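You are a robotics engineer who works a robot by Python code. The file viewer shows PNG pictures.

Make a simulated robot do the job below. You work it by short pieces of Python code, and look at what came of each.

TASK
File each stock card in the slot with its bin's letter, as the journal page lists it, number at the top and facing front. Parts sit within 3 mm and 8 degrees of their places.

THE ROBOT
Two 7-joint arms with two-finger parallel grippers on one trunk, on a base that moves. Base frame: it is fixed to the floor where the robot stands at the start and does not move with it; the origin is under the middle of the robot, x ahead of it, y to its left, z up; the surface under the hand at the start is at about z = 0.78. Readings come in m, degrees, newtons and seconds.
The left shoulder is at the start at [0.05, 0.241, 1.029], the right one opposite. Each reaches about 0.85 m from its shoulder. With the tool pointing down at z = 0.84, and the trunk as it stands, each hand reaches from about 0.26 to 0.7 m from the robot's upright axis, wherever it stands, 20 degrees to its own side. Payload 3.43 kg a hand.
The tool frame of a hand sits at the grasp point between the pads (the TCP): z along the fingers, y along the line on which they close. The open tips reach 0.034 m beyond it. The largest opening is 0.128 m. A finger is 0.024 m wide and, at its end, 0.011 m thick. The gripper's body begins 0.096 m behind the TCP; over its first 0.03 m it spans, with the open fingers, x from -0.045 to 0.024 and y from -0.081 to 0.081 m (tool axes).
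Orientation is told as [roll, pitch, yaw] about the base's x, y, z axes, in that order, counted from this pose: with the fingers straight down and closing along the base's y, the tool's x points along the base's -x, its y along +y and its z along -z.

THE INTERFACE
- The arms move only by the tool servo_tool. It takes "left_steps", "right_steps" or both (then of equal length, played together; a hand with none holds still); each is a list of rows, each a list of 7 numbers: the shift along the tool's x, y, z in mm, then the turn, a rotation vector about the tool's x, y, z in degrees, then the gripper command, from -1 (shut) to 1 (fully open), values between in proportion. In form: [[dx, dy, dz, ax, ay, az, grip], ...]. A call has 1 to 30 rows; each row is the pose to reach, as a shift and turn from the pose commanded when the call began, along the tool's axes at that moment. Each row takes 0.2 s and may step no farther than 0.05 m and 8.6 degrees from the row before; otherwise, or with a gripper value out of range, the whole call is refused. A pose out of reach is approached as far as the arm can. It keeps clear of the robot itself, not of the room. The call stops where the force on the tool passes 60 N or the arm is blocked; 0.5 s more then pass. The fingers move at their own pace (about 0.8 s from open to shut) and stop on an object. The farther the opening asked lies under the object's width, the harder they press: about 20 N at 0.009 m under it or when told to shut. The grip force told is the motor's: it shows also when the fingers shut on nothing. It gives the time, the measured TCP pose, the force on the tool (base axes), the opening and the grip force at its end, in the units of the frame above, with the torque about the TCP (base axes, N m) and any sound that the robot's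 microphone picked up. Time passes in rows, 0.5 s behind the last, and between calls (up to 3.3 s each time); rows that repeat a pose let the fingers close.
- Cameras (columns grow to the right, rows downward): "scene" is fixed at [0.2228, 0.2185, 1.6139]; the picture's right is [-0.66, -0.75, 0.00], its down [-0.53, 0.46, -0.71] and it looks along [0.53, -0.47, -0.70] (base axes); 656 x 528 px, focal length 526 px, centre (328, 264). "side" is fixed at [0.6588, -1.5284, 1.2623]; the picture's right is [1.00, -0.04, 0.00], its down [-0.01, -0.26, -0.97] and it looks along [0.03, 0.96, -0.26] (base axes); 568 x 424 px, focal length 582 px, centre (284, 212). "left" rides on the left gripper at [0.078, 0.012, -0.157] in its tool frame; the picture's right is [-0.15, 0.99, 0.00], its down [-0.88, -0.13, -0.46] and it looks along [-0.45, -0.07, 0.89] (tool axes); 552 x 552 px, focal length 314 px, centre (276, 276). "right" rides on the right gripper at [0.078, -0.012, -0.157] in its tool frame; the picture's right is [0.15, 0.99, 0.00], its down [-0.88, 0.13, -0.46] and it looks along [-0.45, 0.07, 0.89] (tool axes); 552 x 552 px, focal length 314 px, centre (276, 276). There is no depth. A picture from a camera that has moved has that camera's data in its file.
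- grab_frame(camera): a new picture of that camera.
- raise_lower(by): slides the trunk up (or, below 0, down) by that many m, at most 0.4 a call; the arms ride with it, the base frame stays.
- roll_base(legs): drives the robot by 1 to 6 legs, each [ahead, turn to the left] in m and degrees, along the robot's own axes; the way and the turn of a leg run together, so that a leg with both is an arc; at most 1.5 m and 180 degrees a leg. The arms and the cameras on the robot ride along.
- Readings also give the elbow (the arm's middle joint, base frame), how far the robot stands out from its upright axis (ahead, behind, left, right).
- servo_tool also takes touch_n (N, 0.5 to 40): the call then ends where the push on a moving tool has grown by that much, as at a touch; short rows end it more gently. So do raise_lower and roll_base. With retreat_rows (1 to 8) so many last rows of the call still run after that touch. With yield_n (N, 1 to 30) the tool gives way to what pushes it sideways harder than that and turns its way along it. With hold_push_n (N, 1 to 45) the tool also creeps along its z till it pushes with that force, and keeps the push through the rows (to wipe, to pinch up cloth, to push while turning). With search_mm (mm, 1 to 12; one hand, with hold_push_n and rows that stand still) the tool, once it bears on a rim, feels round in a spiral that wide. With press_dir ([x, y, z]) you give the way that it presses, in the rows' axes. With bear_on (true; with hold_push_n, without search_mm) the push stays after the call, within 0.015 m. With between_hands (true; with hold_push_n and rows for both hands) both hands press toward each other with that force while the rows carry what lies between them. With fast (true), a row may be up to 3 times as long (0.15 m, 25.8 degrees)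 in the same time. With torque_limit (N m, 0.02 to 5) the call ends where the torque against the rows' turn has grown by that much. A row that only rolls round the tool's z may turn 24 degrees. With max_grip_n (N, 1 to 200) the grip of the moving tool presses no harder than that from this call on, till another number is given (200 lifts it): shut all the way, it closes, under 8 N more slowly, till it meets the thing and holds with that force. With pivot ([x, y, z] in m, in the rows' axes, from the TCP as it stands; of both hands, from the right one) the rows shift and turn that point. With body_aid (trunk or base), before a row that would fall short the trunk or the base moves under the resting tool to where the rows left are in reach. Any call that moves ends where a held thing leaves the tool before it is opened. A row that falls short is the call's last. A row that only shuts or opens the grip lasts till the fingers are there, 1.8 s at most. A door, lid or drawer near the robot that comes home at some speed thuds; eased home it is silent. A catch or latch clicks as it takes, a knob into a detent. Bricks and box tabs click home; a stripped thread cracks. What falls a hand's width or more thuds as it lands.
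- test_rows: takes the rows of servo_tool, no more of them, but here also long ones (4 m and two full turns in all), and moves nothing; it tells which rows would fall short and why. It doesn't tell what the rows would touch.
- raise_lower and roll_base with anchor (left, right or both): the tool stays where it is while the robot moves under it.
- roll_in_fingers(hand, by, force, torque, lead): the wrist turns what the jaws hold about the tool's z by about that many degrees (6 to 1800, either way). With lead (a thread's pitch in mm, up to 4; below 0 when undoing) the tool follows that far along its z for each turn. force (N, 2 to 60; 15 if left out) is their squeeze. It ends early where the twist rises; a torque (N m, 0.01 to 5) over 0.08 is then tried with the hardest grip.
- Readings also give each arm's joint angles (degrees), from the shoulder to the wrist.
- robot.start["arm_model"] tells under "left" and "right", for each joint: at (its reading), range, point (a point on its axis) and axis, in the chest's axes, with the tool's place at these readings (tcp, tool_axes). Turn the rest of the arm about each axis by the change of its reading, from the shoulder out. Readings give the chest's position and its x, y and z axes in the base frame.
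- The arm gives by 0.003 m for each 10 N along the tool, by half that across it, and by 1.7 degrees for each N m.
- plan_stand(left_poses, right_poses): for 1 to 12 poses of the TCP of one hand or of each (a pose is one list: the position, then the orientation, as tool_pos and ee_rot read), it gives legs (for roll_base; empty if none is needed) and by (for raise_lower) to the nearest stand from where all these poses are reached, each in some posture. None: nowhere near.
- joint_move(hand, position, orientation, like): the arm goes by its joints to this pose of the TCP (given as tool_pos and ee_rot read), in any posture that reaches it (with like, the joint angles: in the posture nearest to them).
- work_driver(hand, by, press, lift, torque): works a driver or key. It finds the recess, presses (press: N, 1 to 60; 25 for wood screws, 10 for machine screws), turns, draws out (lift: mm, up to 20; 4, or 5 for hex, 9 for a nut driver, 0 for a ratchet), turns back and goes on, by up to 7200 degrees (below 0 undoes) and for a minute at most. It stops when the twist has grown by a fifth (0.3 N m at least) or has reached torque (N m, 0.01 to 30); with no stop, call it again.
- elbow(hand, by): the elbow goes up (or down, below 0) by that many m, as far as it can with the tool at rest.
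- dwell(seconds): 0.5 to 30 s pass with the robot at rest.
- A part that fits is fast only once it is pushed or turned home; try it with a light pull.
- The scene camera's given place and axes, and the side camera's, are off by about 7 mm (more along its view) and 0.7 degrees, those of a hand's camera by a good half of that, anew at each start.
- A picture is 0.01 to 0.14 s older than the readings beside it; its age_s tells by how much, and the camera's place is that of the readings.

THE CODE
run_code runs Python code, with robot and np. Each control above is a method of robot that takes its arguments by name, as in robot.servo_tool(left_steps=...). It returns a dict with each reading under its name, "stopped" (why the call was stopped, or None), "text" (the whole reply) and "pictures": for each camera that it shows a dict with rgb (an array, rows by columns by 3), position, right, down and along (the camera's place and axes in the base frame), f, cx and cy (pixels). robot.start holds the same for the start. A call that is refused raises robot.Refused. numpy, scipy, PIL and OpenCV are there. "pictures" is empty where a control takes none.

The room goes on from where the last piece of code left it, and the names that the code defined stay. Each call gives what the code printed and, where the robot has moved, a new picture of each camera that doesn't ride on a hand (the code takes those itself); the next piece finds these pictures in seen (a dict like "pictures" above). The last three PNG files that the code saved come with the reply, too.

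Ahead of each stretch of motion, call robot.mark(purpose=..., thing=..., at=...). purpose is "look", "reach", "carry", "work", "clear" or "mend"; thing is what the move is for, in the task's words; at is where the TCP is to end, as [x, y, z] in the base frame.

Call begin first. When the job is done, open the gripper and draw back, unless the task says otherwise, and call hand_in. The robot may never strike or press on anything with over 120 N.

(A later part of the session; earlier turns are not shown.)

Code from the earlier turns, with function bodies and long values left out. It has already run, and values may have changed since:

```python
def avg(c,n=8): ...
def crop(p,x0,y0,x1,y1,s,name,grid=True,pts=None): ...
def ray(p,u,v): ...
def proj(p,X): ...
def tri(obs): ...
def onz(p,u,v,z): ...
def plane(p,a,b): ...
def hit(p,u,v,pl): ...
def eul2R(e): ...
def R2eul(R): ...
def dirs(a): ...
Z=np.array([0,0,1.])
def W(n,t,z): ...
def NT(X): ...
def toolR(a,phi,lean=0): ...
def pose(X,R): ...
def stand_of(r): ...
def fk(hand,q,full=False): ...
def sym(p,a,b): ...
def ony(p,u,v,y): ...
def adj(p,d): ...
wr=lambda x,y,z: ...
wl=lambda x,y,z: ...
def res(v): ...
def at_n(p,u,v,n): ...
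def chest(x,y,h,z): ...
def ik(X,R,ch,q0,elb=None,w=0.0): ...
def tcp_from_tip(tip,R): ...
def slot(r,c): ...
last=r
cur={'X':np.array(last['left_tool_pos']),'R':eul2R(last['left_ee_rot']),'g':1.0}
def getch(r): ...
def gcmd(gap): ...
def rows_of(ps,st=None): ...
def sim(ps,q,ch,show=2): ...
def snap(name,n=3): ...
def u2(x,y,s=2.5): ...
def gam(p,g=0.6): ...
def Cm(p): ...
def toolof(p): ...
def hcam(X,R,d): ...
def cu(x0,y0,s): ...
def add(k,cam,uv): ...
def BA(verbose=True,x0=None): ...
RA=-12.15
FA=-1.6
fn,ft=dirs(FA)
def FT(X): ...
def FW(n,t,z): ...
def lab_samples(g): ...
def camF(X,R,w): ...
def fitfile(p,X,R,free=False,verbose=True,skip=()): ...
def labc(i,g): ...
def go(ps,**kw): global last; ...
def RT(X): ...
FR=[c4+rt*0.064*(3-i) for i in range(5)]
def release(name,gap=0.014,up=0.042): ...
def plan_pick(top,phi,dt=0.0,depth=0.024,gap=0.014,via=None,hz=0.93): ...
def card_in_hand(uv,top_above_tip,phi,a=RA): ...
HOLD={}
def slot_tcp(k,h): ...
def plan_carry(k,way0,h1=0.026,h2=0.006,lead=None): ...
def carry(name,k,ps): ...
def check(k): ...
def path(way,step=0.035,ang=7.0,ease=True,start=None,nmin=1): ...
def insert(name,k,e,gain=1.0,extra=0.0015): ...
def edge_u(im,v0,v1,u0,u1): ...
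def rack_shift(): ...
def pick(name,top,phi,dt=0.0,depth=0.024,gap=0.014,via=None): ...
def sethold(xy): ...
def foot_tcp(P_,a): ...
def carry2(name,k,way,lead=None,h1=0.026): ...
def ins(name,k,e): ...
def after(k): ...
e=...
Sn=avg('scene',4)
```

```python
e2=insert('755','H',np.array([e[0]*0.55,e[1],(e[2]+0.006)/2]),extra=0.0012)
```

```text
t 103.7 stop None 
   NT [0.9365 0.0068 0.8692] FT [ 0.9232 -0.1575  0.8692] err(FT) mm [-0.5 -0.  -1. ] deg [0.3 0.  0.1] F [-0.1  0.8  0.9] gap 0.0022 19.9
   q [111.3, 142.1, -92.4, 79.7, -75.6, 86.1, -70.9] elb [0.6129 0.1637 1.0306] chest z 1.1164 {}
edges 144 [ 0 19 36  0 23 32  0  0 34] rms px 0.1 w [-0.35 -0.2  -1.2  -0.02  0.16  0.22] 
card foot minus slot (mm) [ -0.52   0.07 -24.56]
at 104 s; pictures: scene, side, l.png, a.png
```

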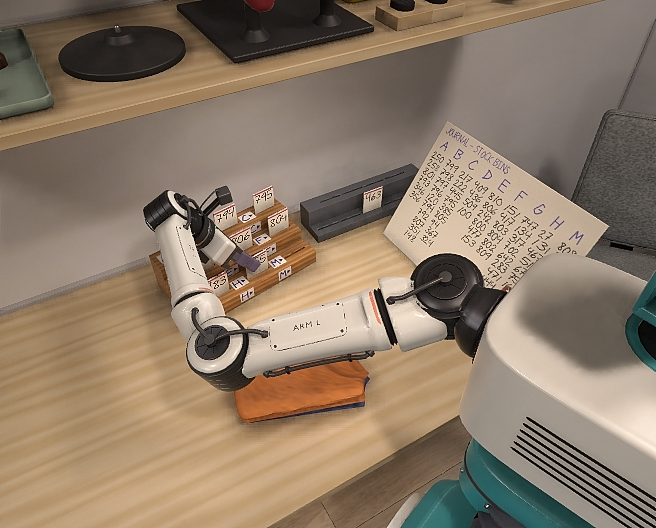

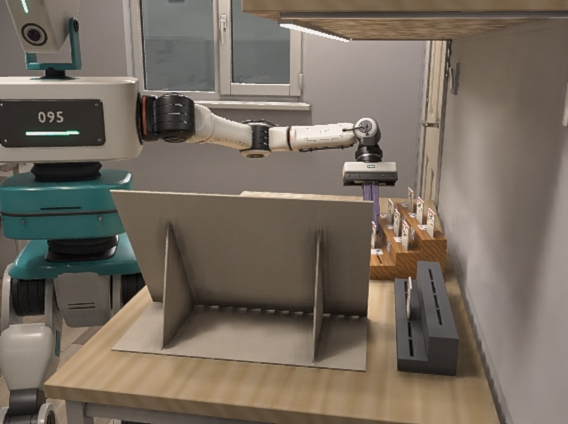

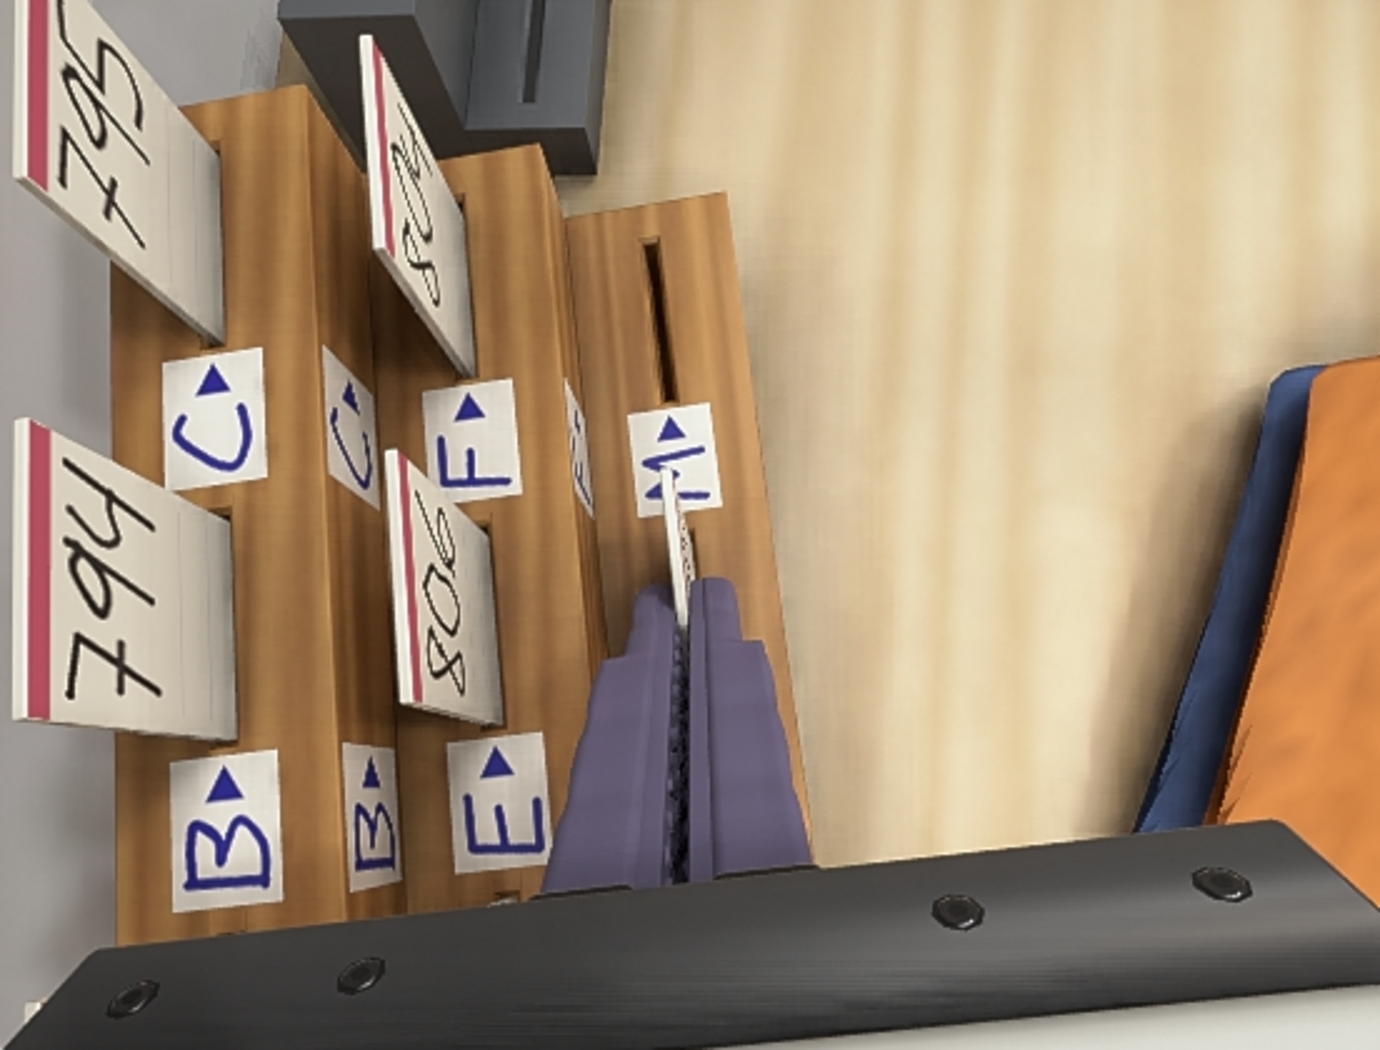

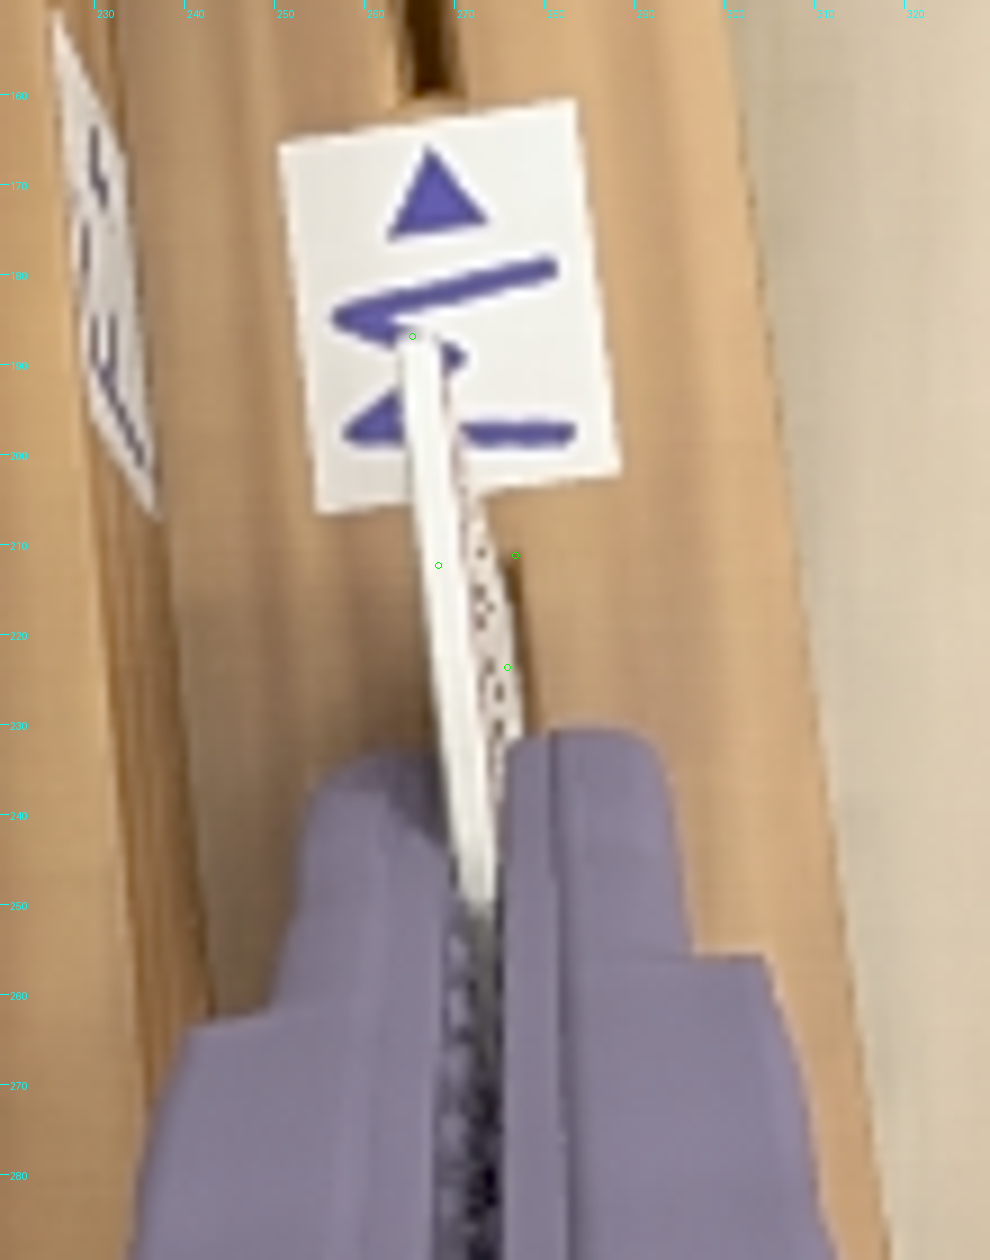

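```python
release('755',up=0.046);after('H')
RA=-11.55;rn,rt=dirs(RA)
pick('463',FR[2]-rn*0.0004,22,gap=0.012,via=[(tcp_from_tip(W(0.968,-0.18,0.902),toolR(-5,28)),toolR(-5,28),gcmd(.012))])
Sn=avg('scene',4);crop(gam(Sn,.9),145,180,325,335,8,'c.png')
```

```text
t 105.4 stop None 
   NT [0.9372 0.0055 0.9167] FT [ 0.9236 -0.159   0.9167] err(FT) mm [-0.1 -1.5  0.5] deg [0.3 0.  0.1] F [ 0.1 -0.3 -0.5] gap 0.0139 0.1
   q [108.2, 140.7, -85.8, 80.7, -74.2, 90.4, -67.3] elb [0.6213 0.1639 1.0454] chest z 1.1187 {}
edges 152 [ 0 20 36  0  8 34  0 20 34] rms px 0.16 w [-0.39 -1.42 -1.1   0.02  0.16  0.21] 
rack shift mm at t=-0.52, -0.22: 4.7 0.73
tips [ 0.943 -0.034  0.891] [ 0.947 -0.071  0.896] [ 0.953 -0.108  0.899] [ 0.96  -0.145  0.902] [ 0.968 -0.181  0.902] [ 0.98  -0.217  0.901] [ 0.996 -0.252  0.9  ] [ 1.009 -0.288  0.898] [ 1.015 -0.323  0.895] [ 1.015 -0.352  0.886] [ 1.015 -0.364  0.879] [ 1.015 -0.364  0.867] [ 1.015 -0.364  0.853] [ 1.015 -0.364  0.843] [ 1.015 -0.364  0.838] [ 1.015 -0.364  0.838]
t 109.3 stop None 
   NT [ 1.0148 -0.3522  0.8692] FT [ 0.9373 -0.5247  0.8692] err(FT) mm [-0.6 -0.4 -0.8] deg [0.13 0.17 0.08] F [-1.6 -0.6 -1. ] gap 0.0023 20.4
   q [90.3, 84.0, -96.7, 60.1, -71.0, 68.8, -46.4] elb [ 0.7983 -0.0593  1.1168] chest z 1.1188 {}
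{'phi': 22, 'dt': -0.0, 'dn': 0.0, 'below': np.float64(0.051175748944729135), 'above': np.float64(0.024824251055270863)}
scene noise 1.0837358444830376
at 109 s; pictures: scene, side, l.png, a.png, c.png
```

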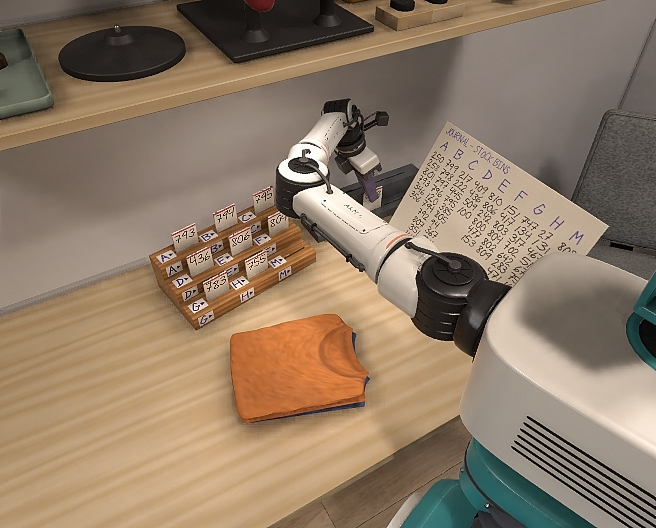

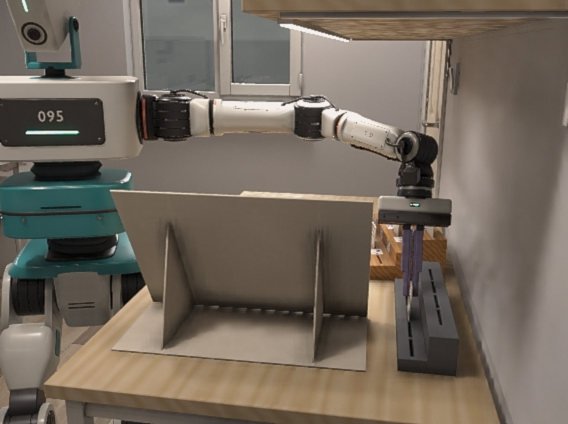

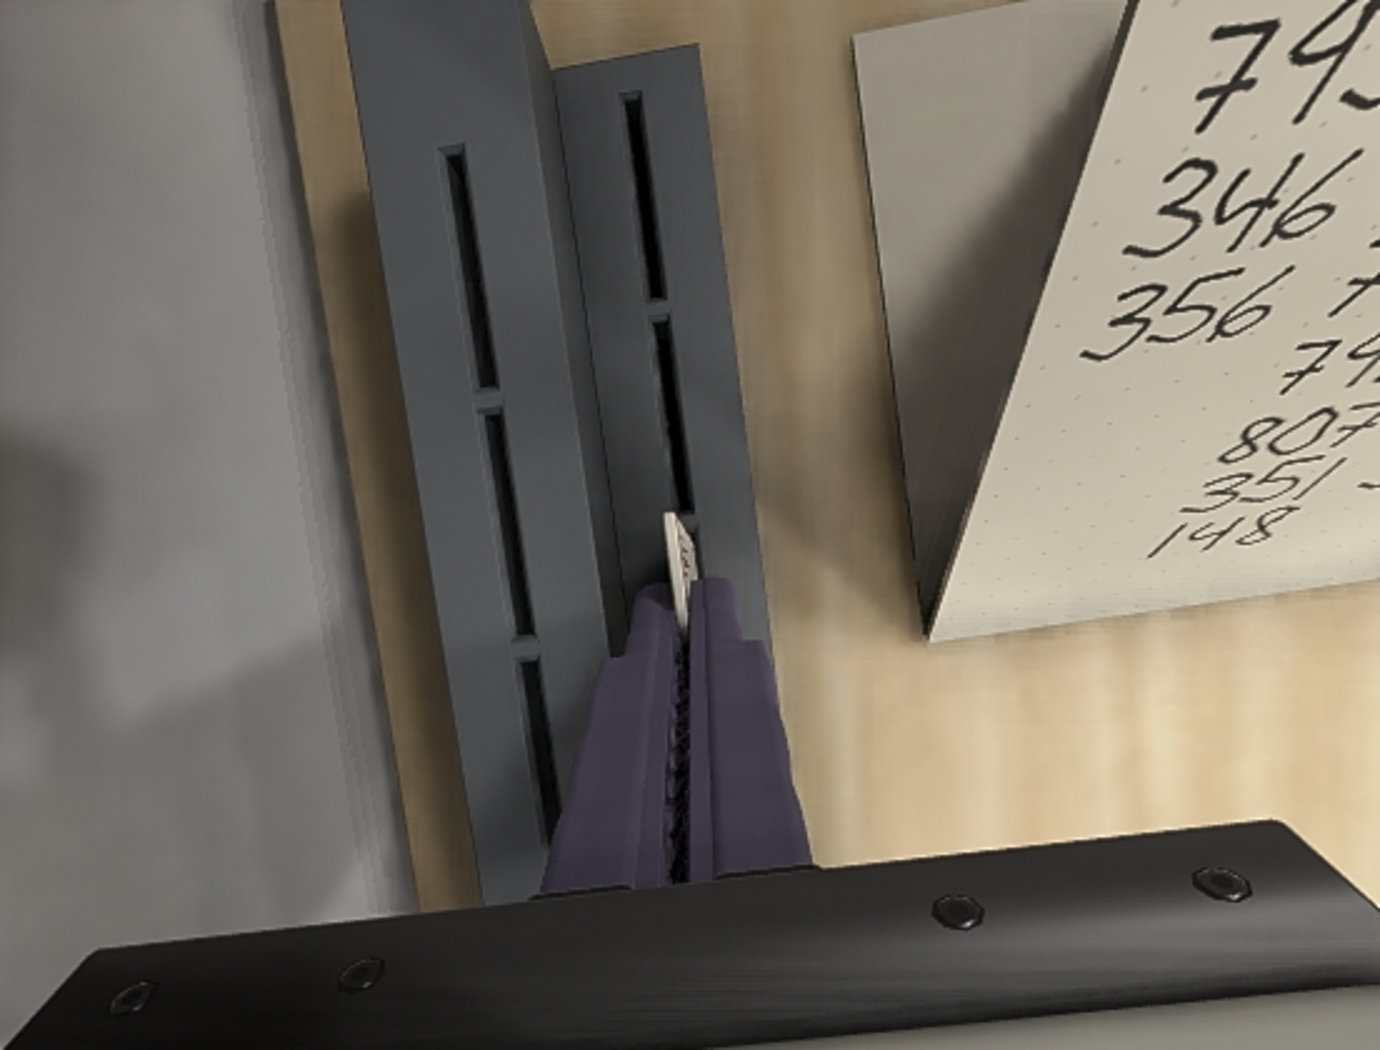

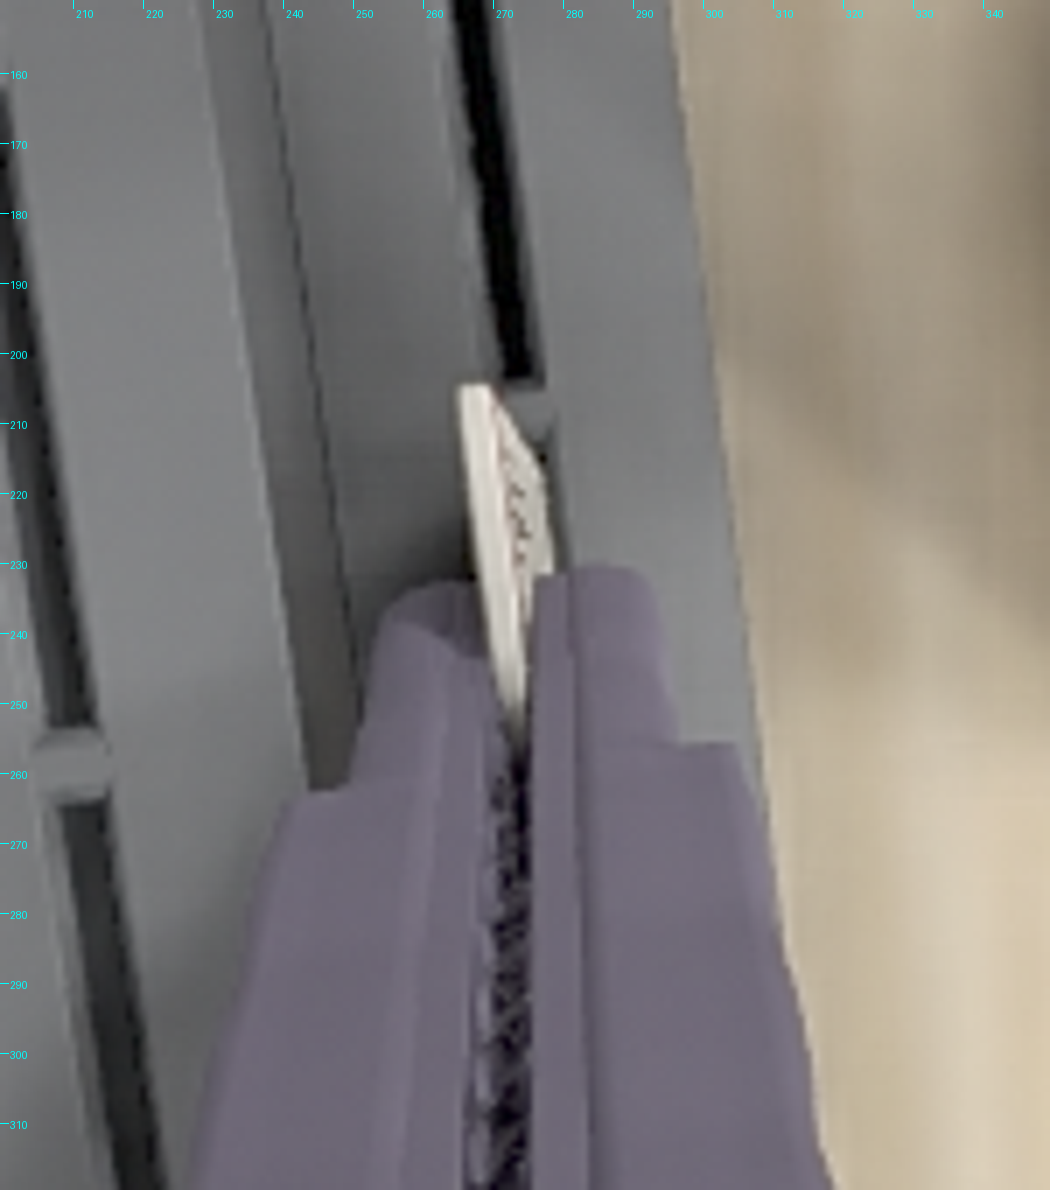

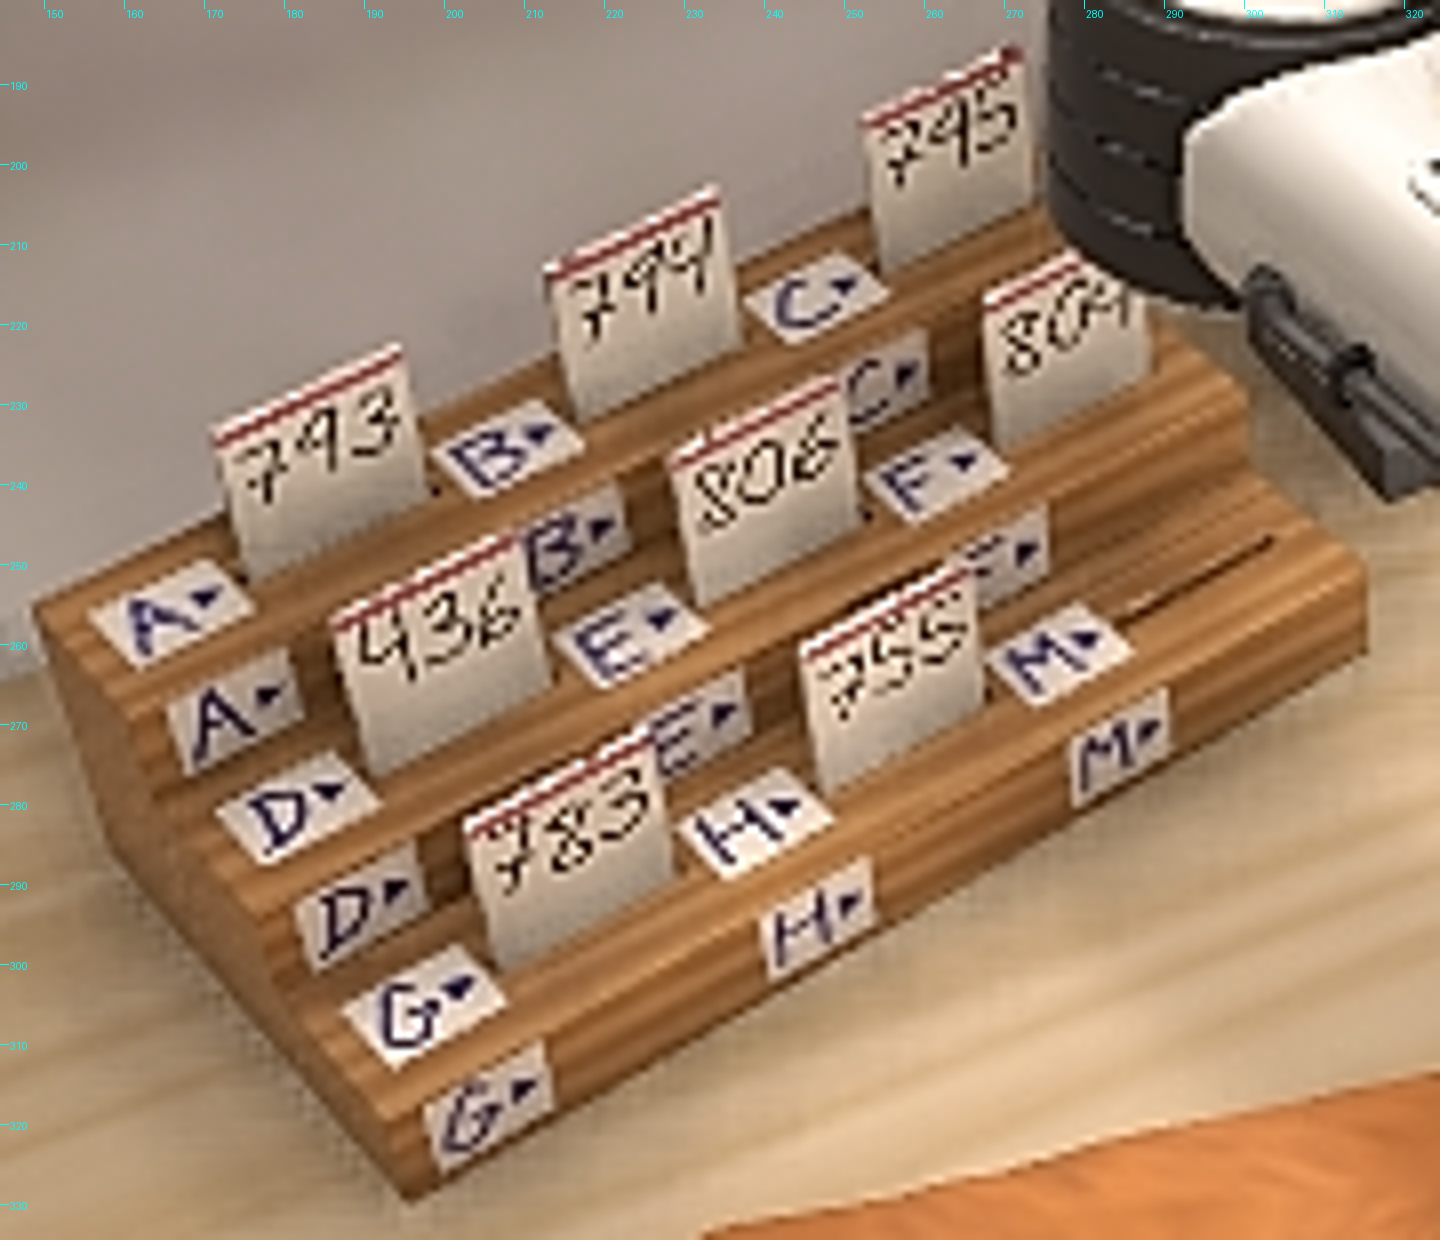

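```python
HOLD.update(above=0.0244,below=0.0516);sethold((474,384))
e=carry2('463','M',lambda Xg,Rp:[foot_tcp(W(1.004,-0.330,0.842),-10.5),foot_tcp(W(0.974,-0.235,0.849),-5)])
```

```text
{'phi': 22, 'dt': 0.0007693571950858069, 'dn': 1.5101888340698232e-06, 'below': 0.0516, 'above': 0.0244}
foot [ 1.015 -0.364  0.793] [ 1.015 -0.364  0.804] [ 1.014 -0.364  0.824] [ 1.005 -0.333  0.842] [ 0.993 -0.3    0.846] [ 0.981 -0.265  0.848] [ 0.973 -0.231  0.849] [ 0.971 -0.195  0.848] [ 0.968 -0.159  0.846] [ 0.963 -0.13   0.843] [ 0.96  -0.118  0.841] [ 0.96  -0.118  0.833] [ 0.96  -0.118  0.825] [ 0.96  -0.118  0.821]
14 every row is in reach
t 112.6 stop None 
   NT [ 0.9569 -0.1055  0.9027] FT [ 0.9235 -0.2716  0.9027] err(FT) mm [-1.1 -0.2 -1.4] deg [-0.1  -0.09 -0.26] F [ 0.3  0.4 -0.5] gap 0.002 19.6
   q [98.7, 126.6, -90.3, 89.9, -79.5, 81.2, -46.2] elb [0.6848 0.133  1.0867] chest z 1.1142 {}
edges 22 [ 0  0 15  0  0  7  0  0  0] rms px 0.1 w [-1.31 -1.23 -2.38 -0.08  0.    0.1 ] 
card foot minus slot (mm) [-0.69 -1.25  4.63]
at 113 s; pictures: scene, side, l.png, a.png
```

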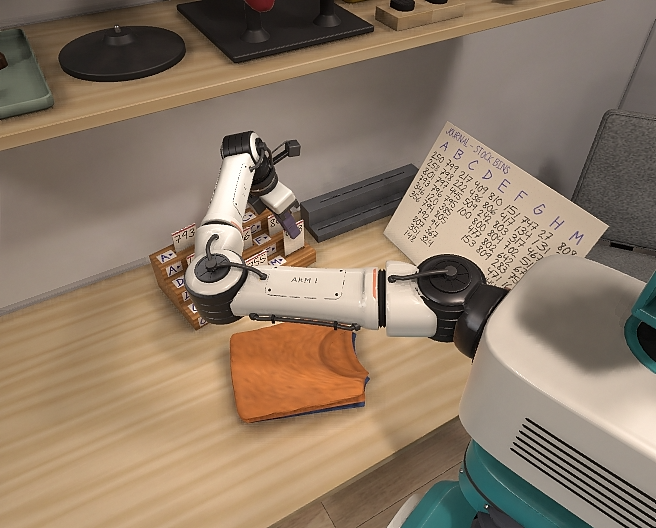

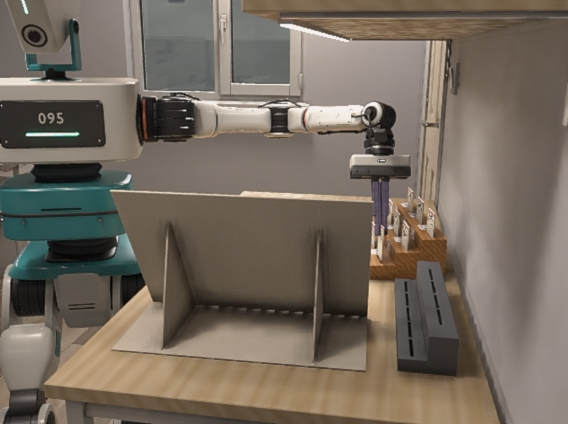

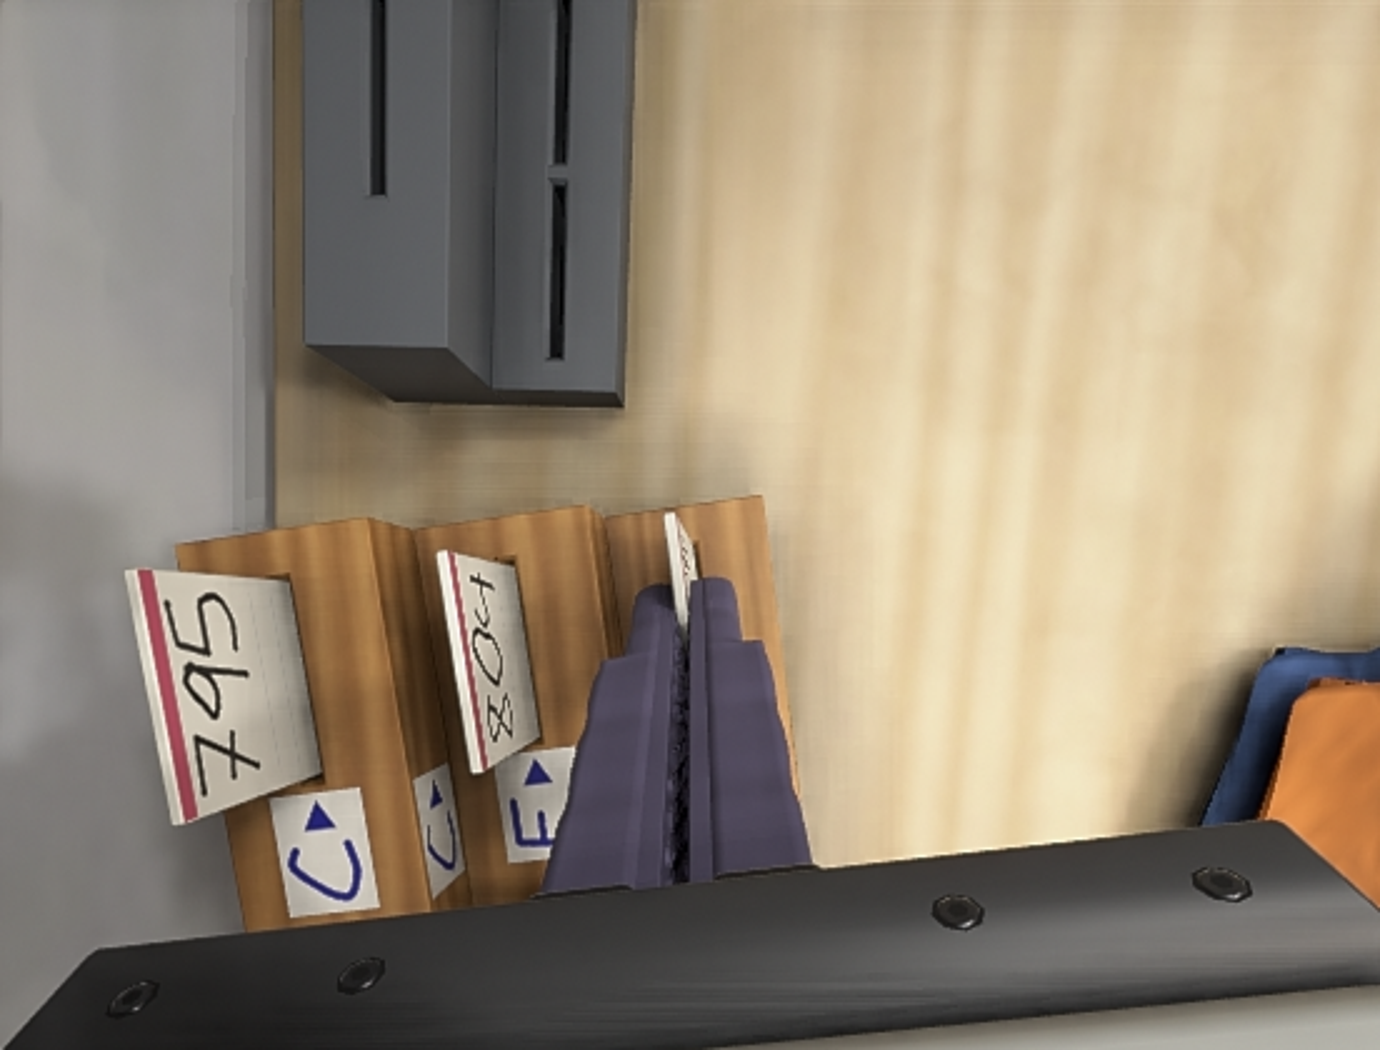

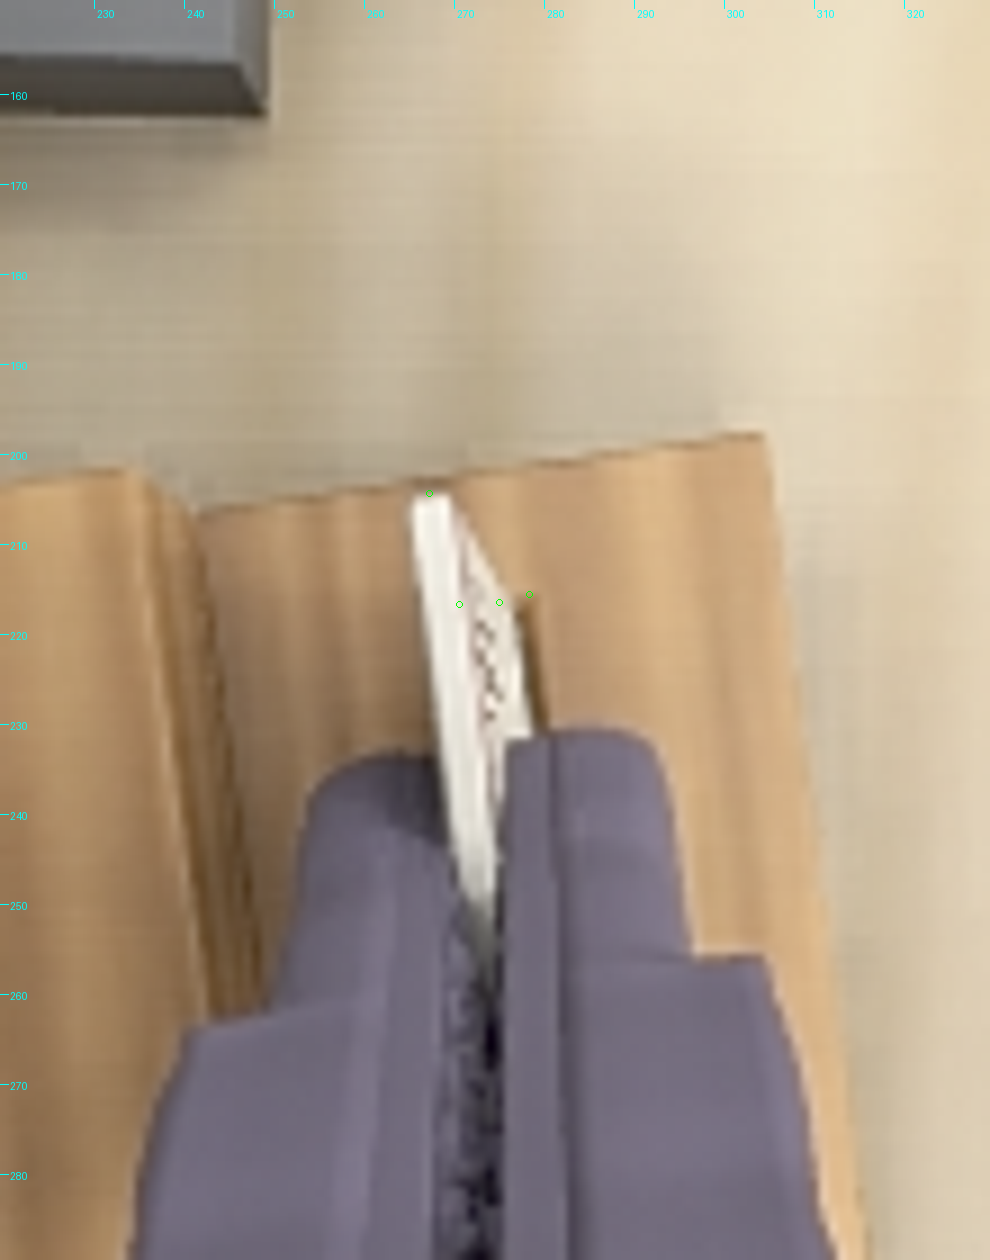

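```python
e2=insert('463','M',np.array([e[0]*0.8,e[1]*0.8,(e[2]+0.006)/2]),extra=0.001)
```

```text
t 114.7 stop None 
   NT [ 0.9567 -0.1045  0.8733] FT [ 0.9235 -0.2706  0.8733] err(FT) mm [-1.6 -0.2 -0.5] deg [-0.1  0.  -0.3] F [-0.9  0.2  1.7] gap 0.002 20.0
   q [99.4, 126.9, -95.7, 89.3, -79.4, 76.7, -48.1] elb [0.6801 0.1328 1.0848] chest z 1.1143 {}
edges 24 [ 0  0 12  0  0 12  0  0  0] rms px 0.09 w [-0.59 -0.5  -1.86 -0.06 -0.01  0.07] 
card foot minus slot (mm) [  0.58   0.51 -25.16]
at 115 s; pictures: scene, side, l.png, a.png
```

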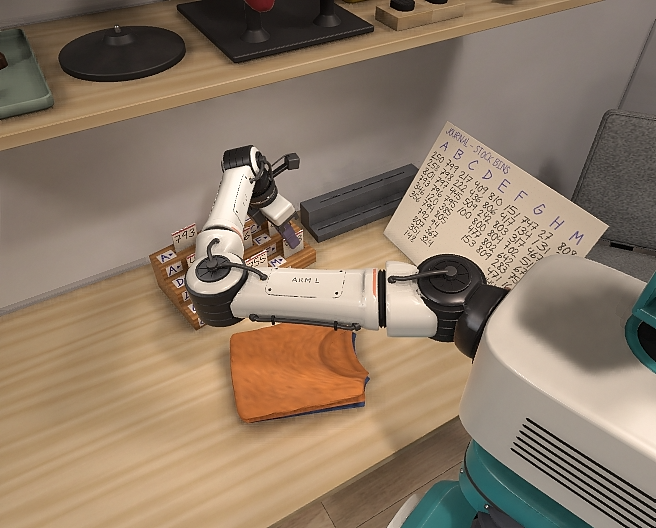

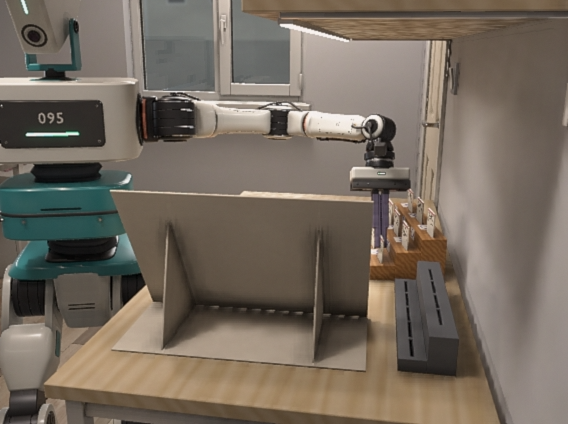

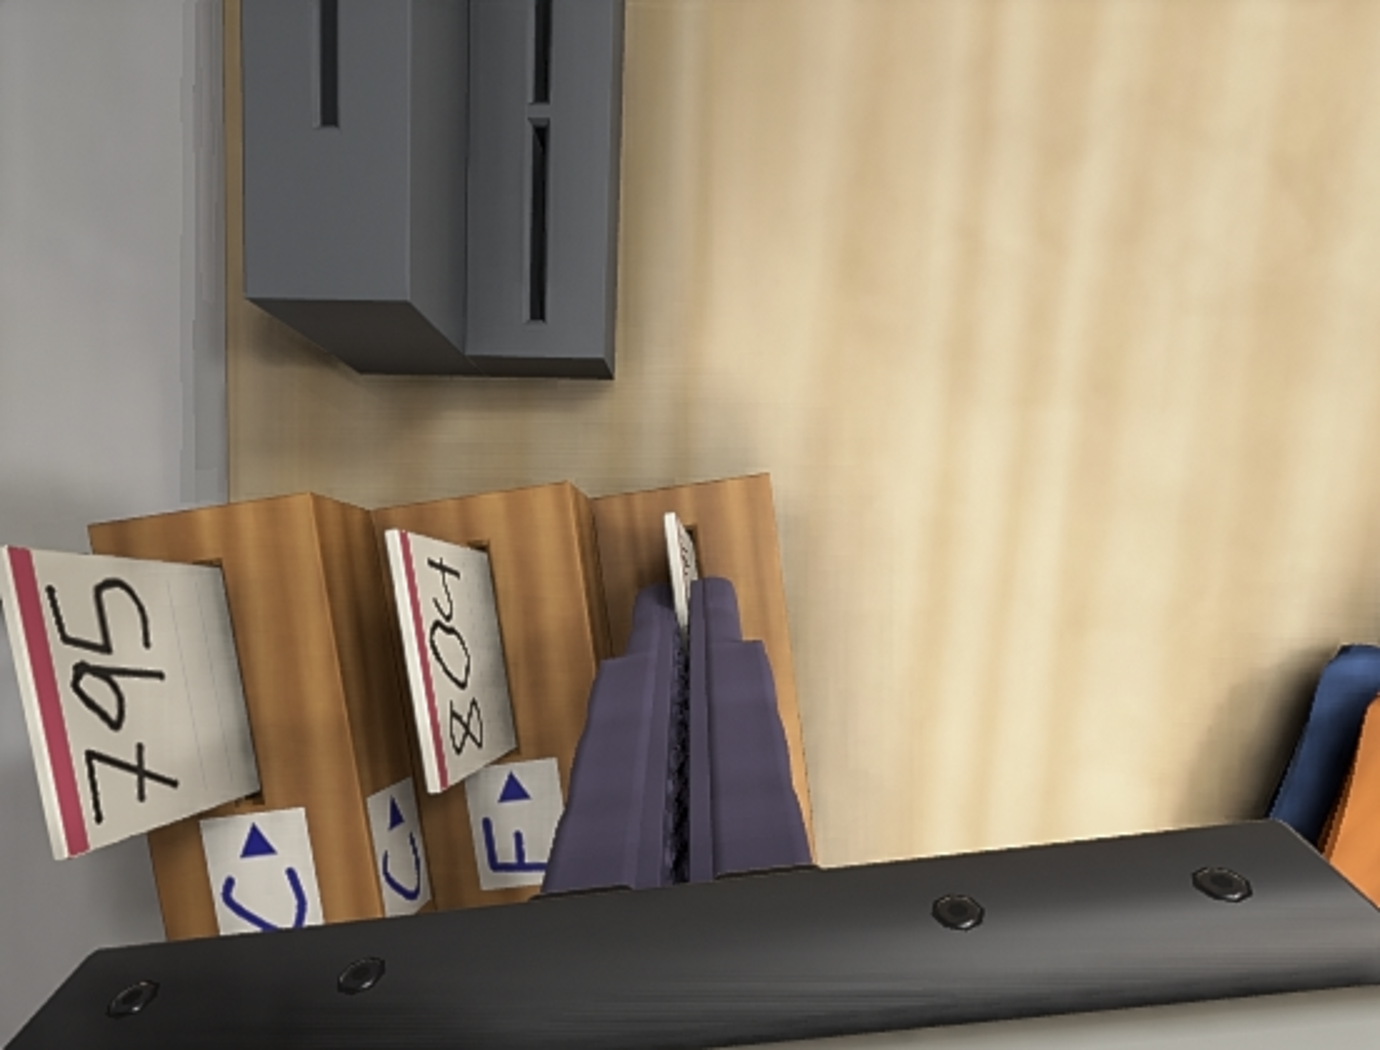

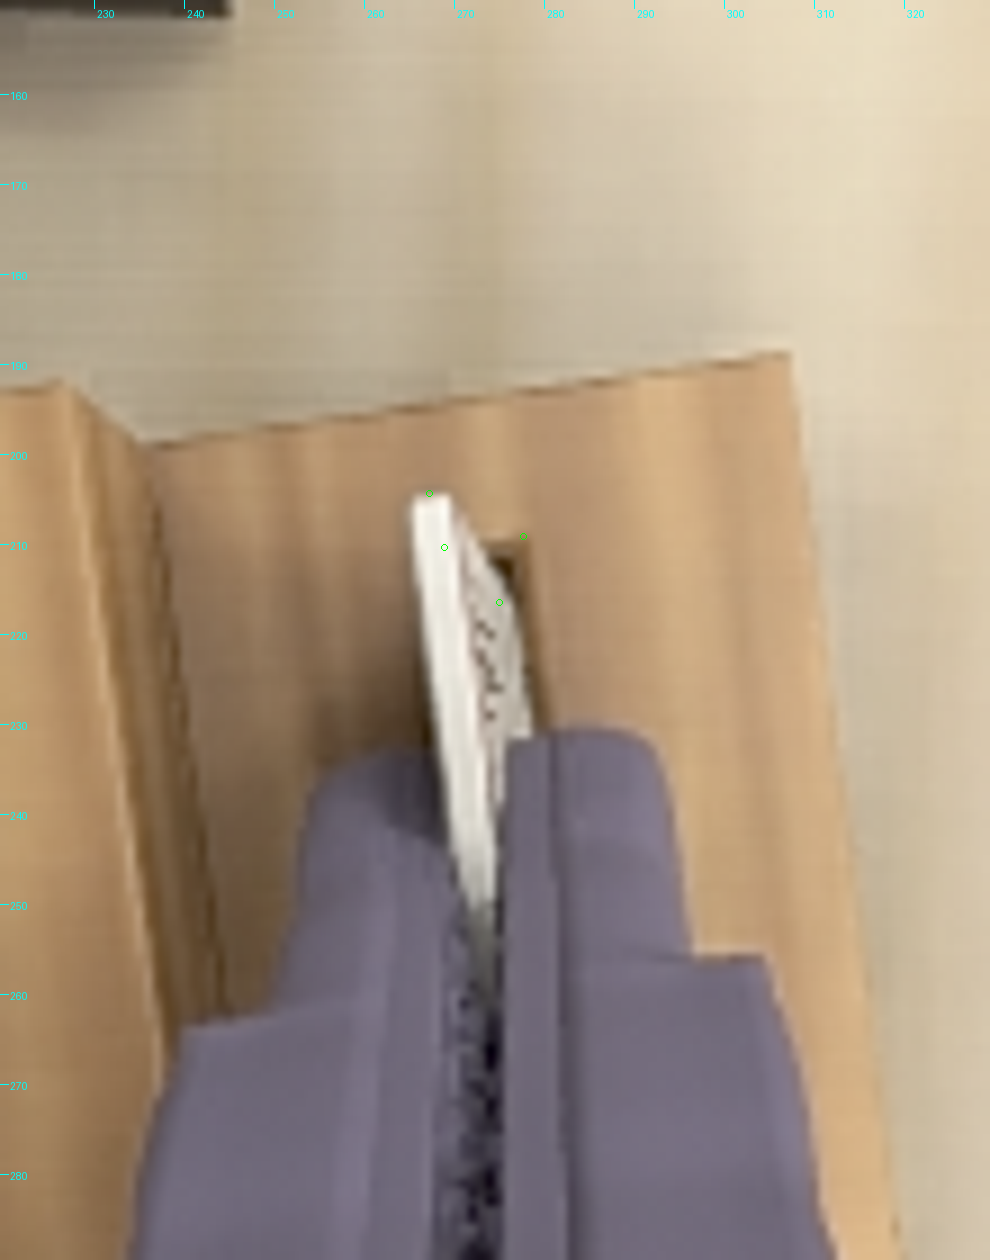

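```python
X=cur['X'].copy();R=cur['R'];g=gcmd(0.014)
pre=[(X,R,g),(X+Z*0.010,R,g),(X+Z*0.030,R,g)]
Re=toolR(FA,16);Xe=tcp_from_tip(W(0.81,-0.13,0.935),Re)
rest=path([(X+Z*0.058-fn*0.008,R,g),(Xe,Re,1.0)],step=0.04,start=dict(X=pre[-1][0],R=R,g=g))
ps=pre+[(a_,b_,g if i<2 else 1.0) for i,(a_,b_,_) in enumerate(rest)]
print(' '.join(str(np.round(NT(a_+b_[:,2]*.034),3))+str(round(c_,1)) for a_,b_,c_ in ps))
sim(ps,last['left_joint angles'],getch(last),4)
t=robot.test_rows(left_steps=rows_of(ps))['text'];assert t=='every row is in reach',t
robot.mark(purpose='clear',thing='stock card 463',at=list(map(float,Xe)))
go(ps);pE=snap('end')
SE=avg('scene',6);DE=avg('side',6)
crop(gam(SE,.9),145,175,330,335,8,'a.png');crop(gam(DE,.8),355,175,465,290,11,'b.png')
```

```text
[ 0.96  -0.117  0.842]-0.8 [ 0.96  -0.117  0.852]-0.8 [ 0.96  -0.117  0.872]-0.8 [ 0.955 -0.118  0.896]-0.8 [ 0.938 -0.119  0.912]-0.8 [ 0.909 -0.122  0.924]1.0 [ 0.87  -0.125  0.932]1.0 [ 0.83  -0.128  0.935]1.0 [ 0.81  -0.13   0.935]1.0
0 [ 0.9582 -0.104   0.8738] [ 99. 127. -96.  89. -79.  77. -48.] 0.0 elb [0.6816 0.1319 1.0849] wr [ 0.9427 -0.017   1.0926] 0.463
4 [ 0.9357 -0.1075  0.9441] [ 96. 128. -82.  95. -79.  87. -41.] 0.0 elb [0.6762 0.1374 1.1003] wr [ 0.921  -0.025   1.1647] 0.443
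8 [ 0.8084 -0.1208  0.9677] [ 94. 139. -74. 124. -76.  92. -23.] 0.0 elb [0.6215 0.1707 1.1053] wr [ 0.7969 -0.0567  1.1945] 0.322
t 117.6 stop None 
   NT [ 0.8083 -0.1189  0.9684] FT [ 0.7749 -0.2588  0.9684] err(FT) mm [0.3 1.9 0.7] deg [-0.2 -0.   0.2] F [ 0.1 -0.6  0.3] gap 0.1278 0.0
   q [94.6, 139.5, -74.2, 123.9, -75.8, 92.7, -22.4] elb [0.6222 0.1721 1.1021] chest z 1.1132 {}
scene noise 1.083510958867556
side noise 1.0831828054796417
at 118 s; pictures: scene, side, l.png, a.png, b.png
```

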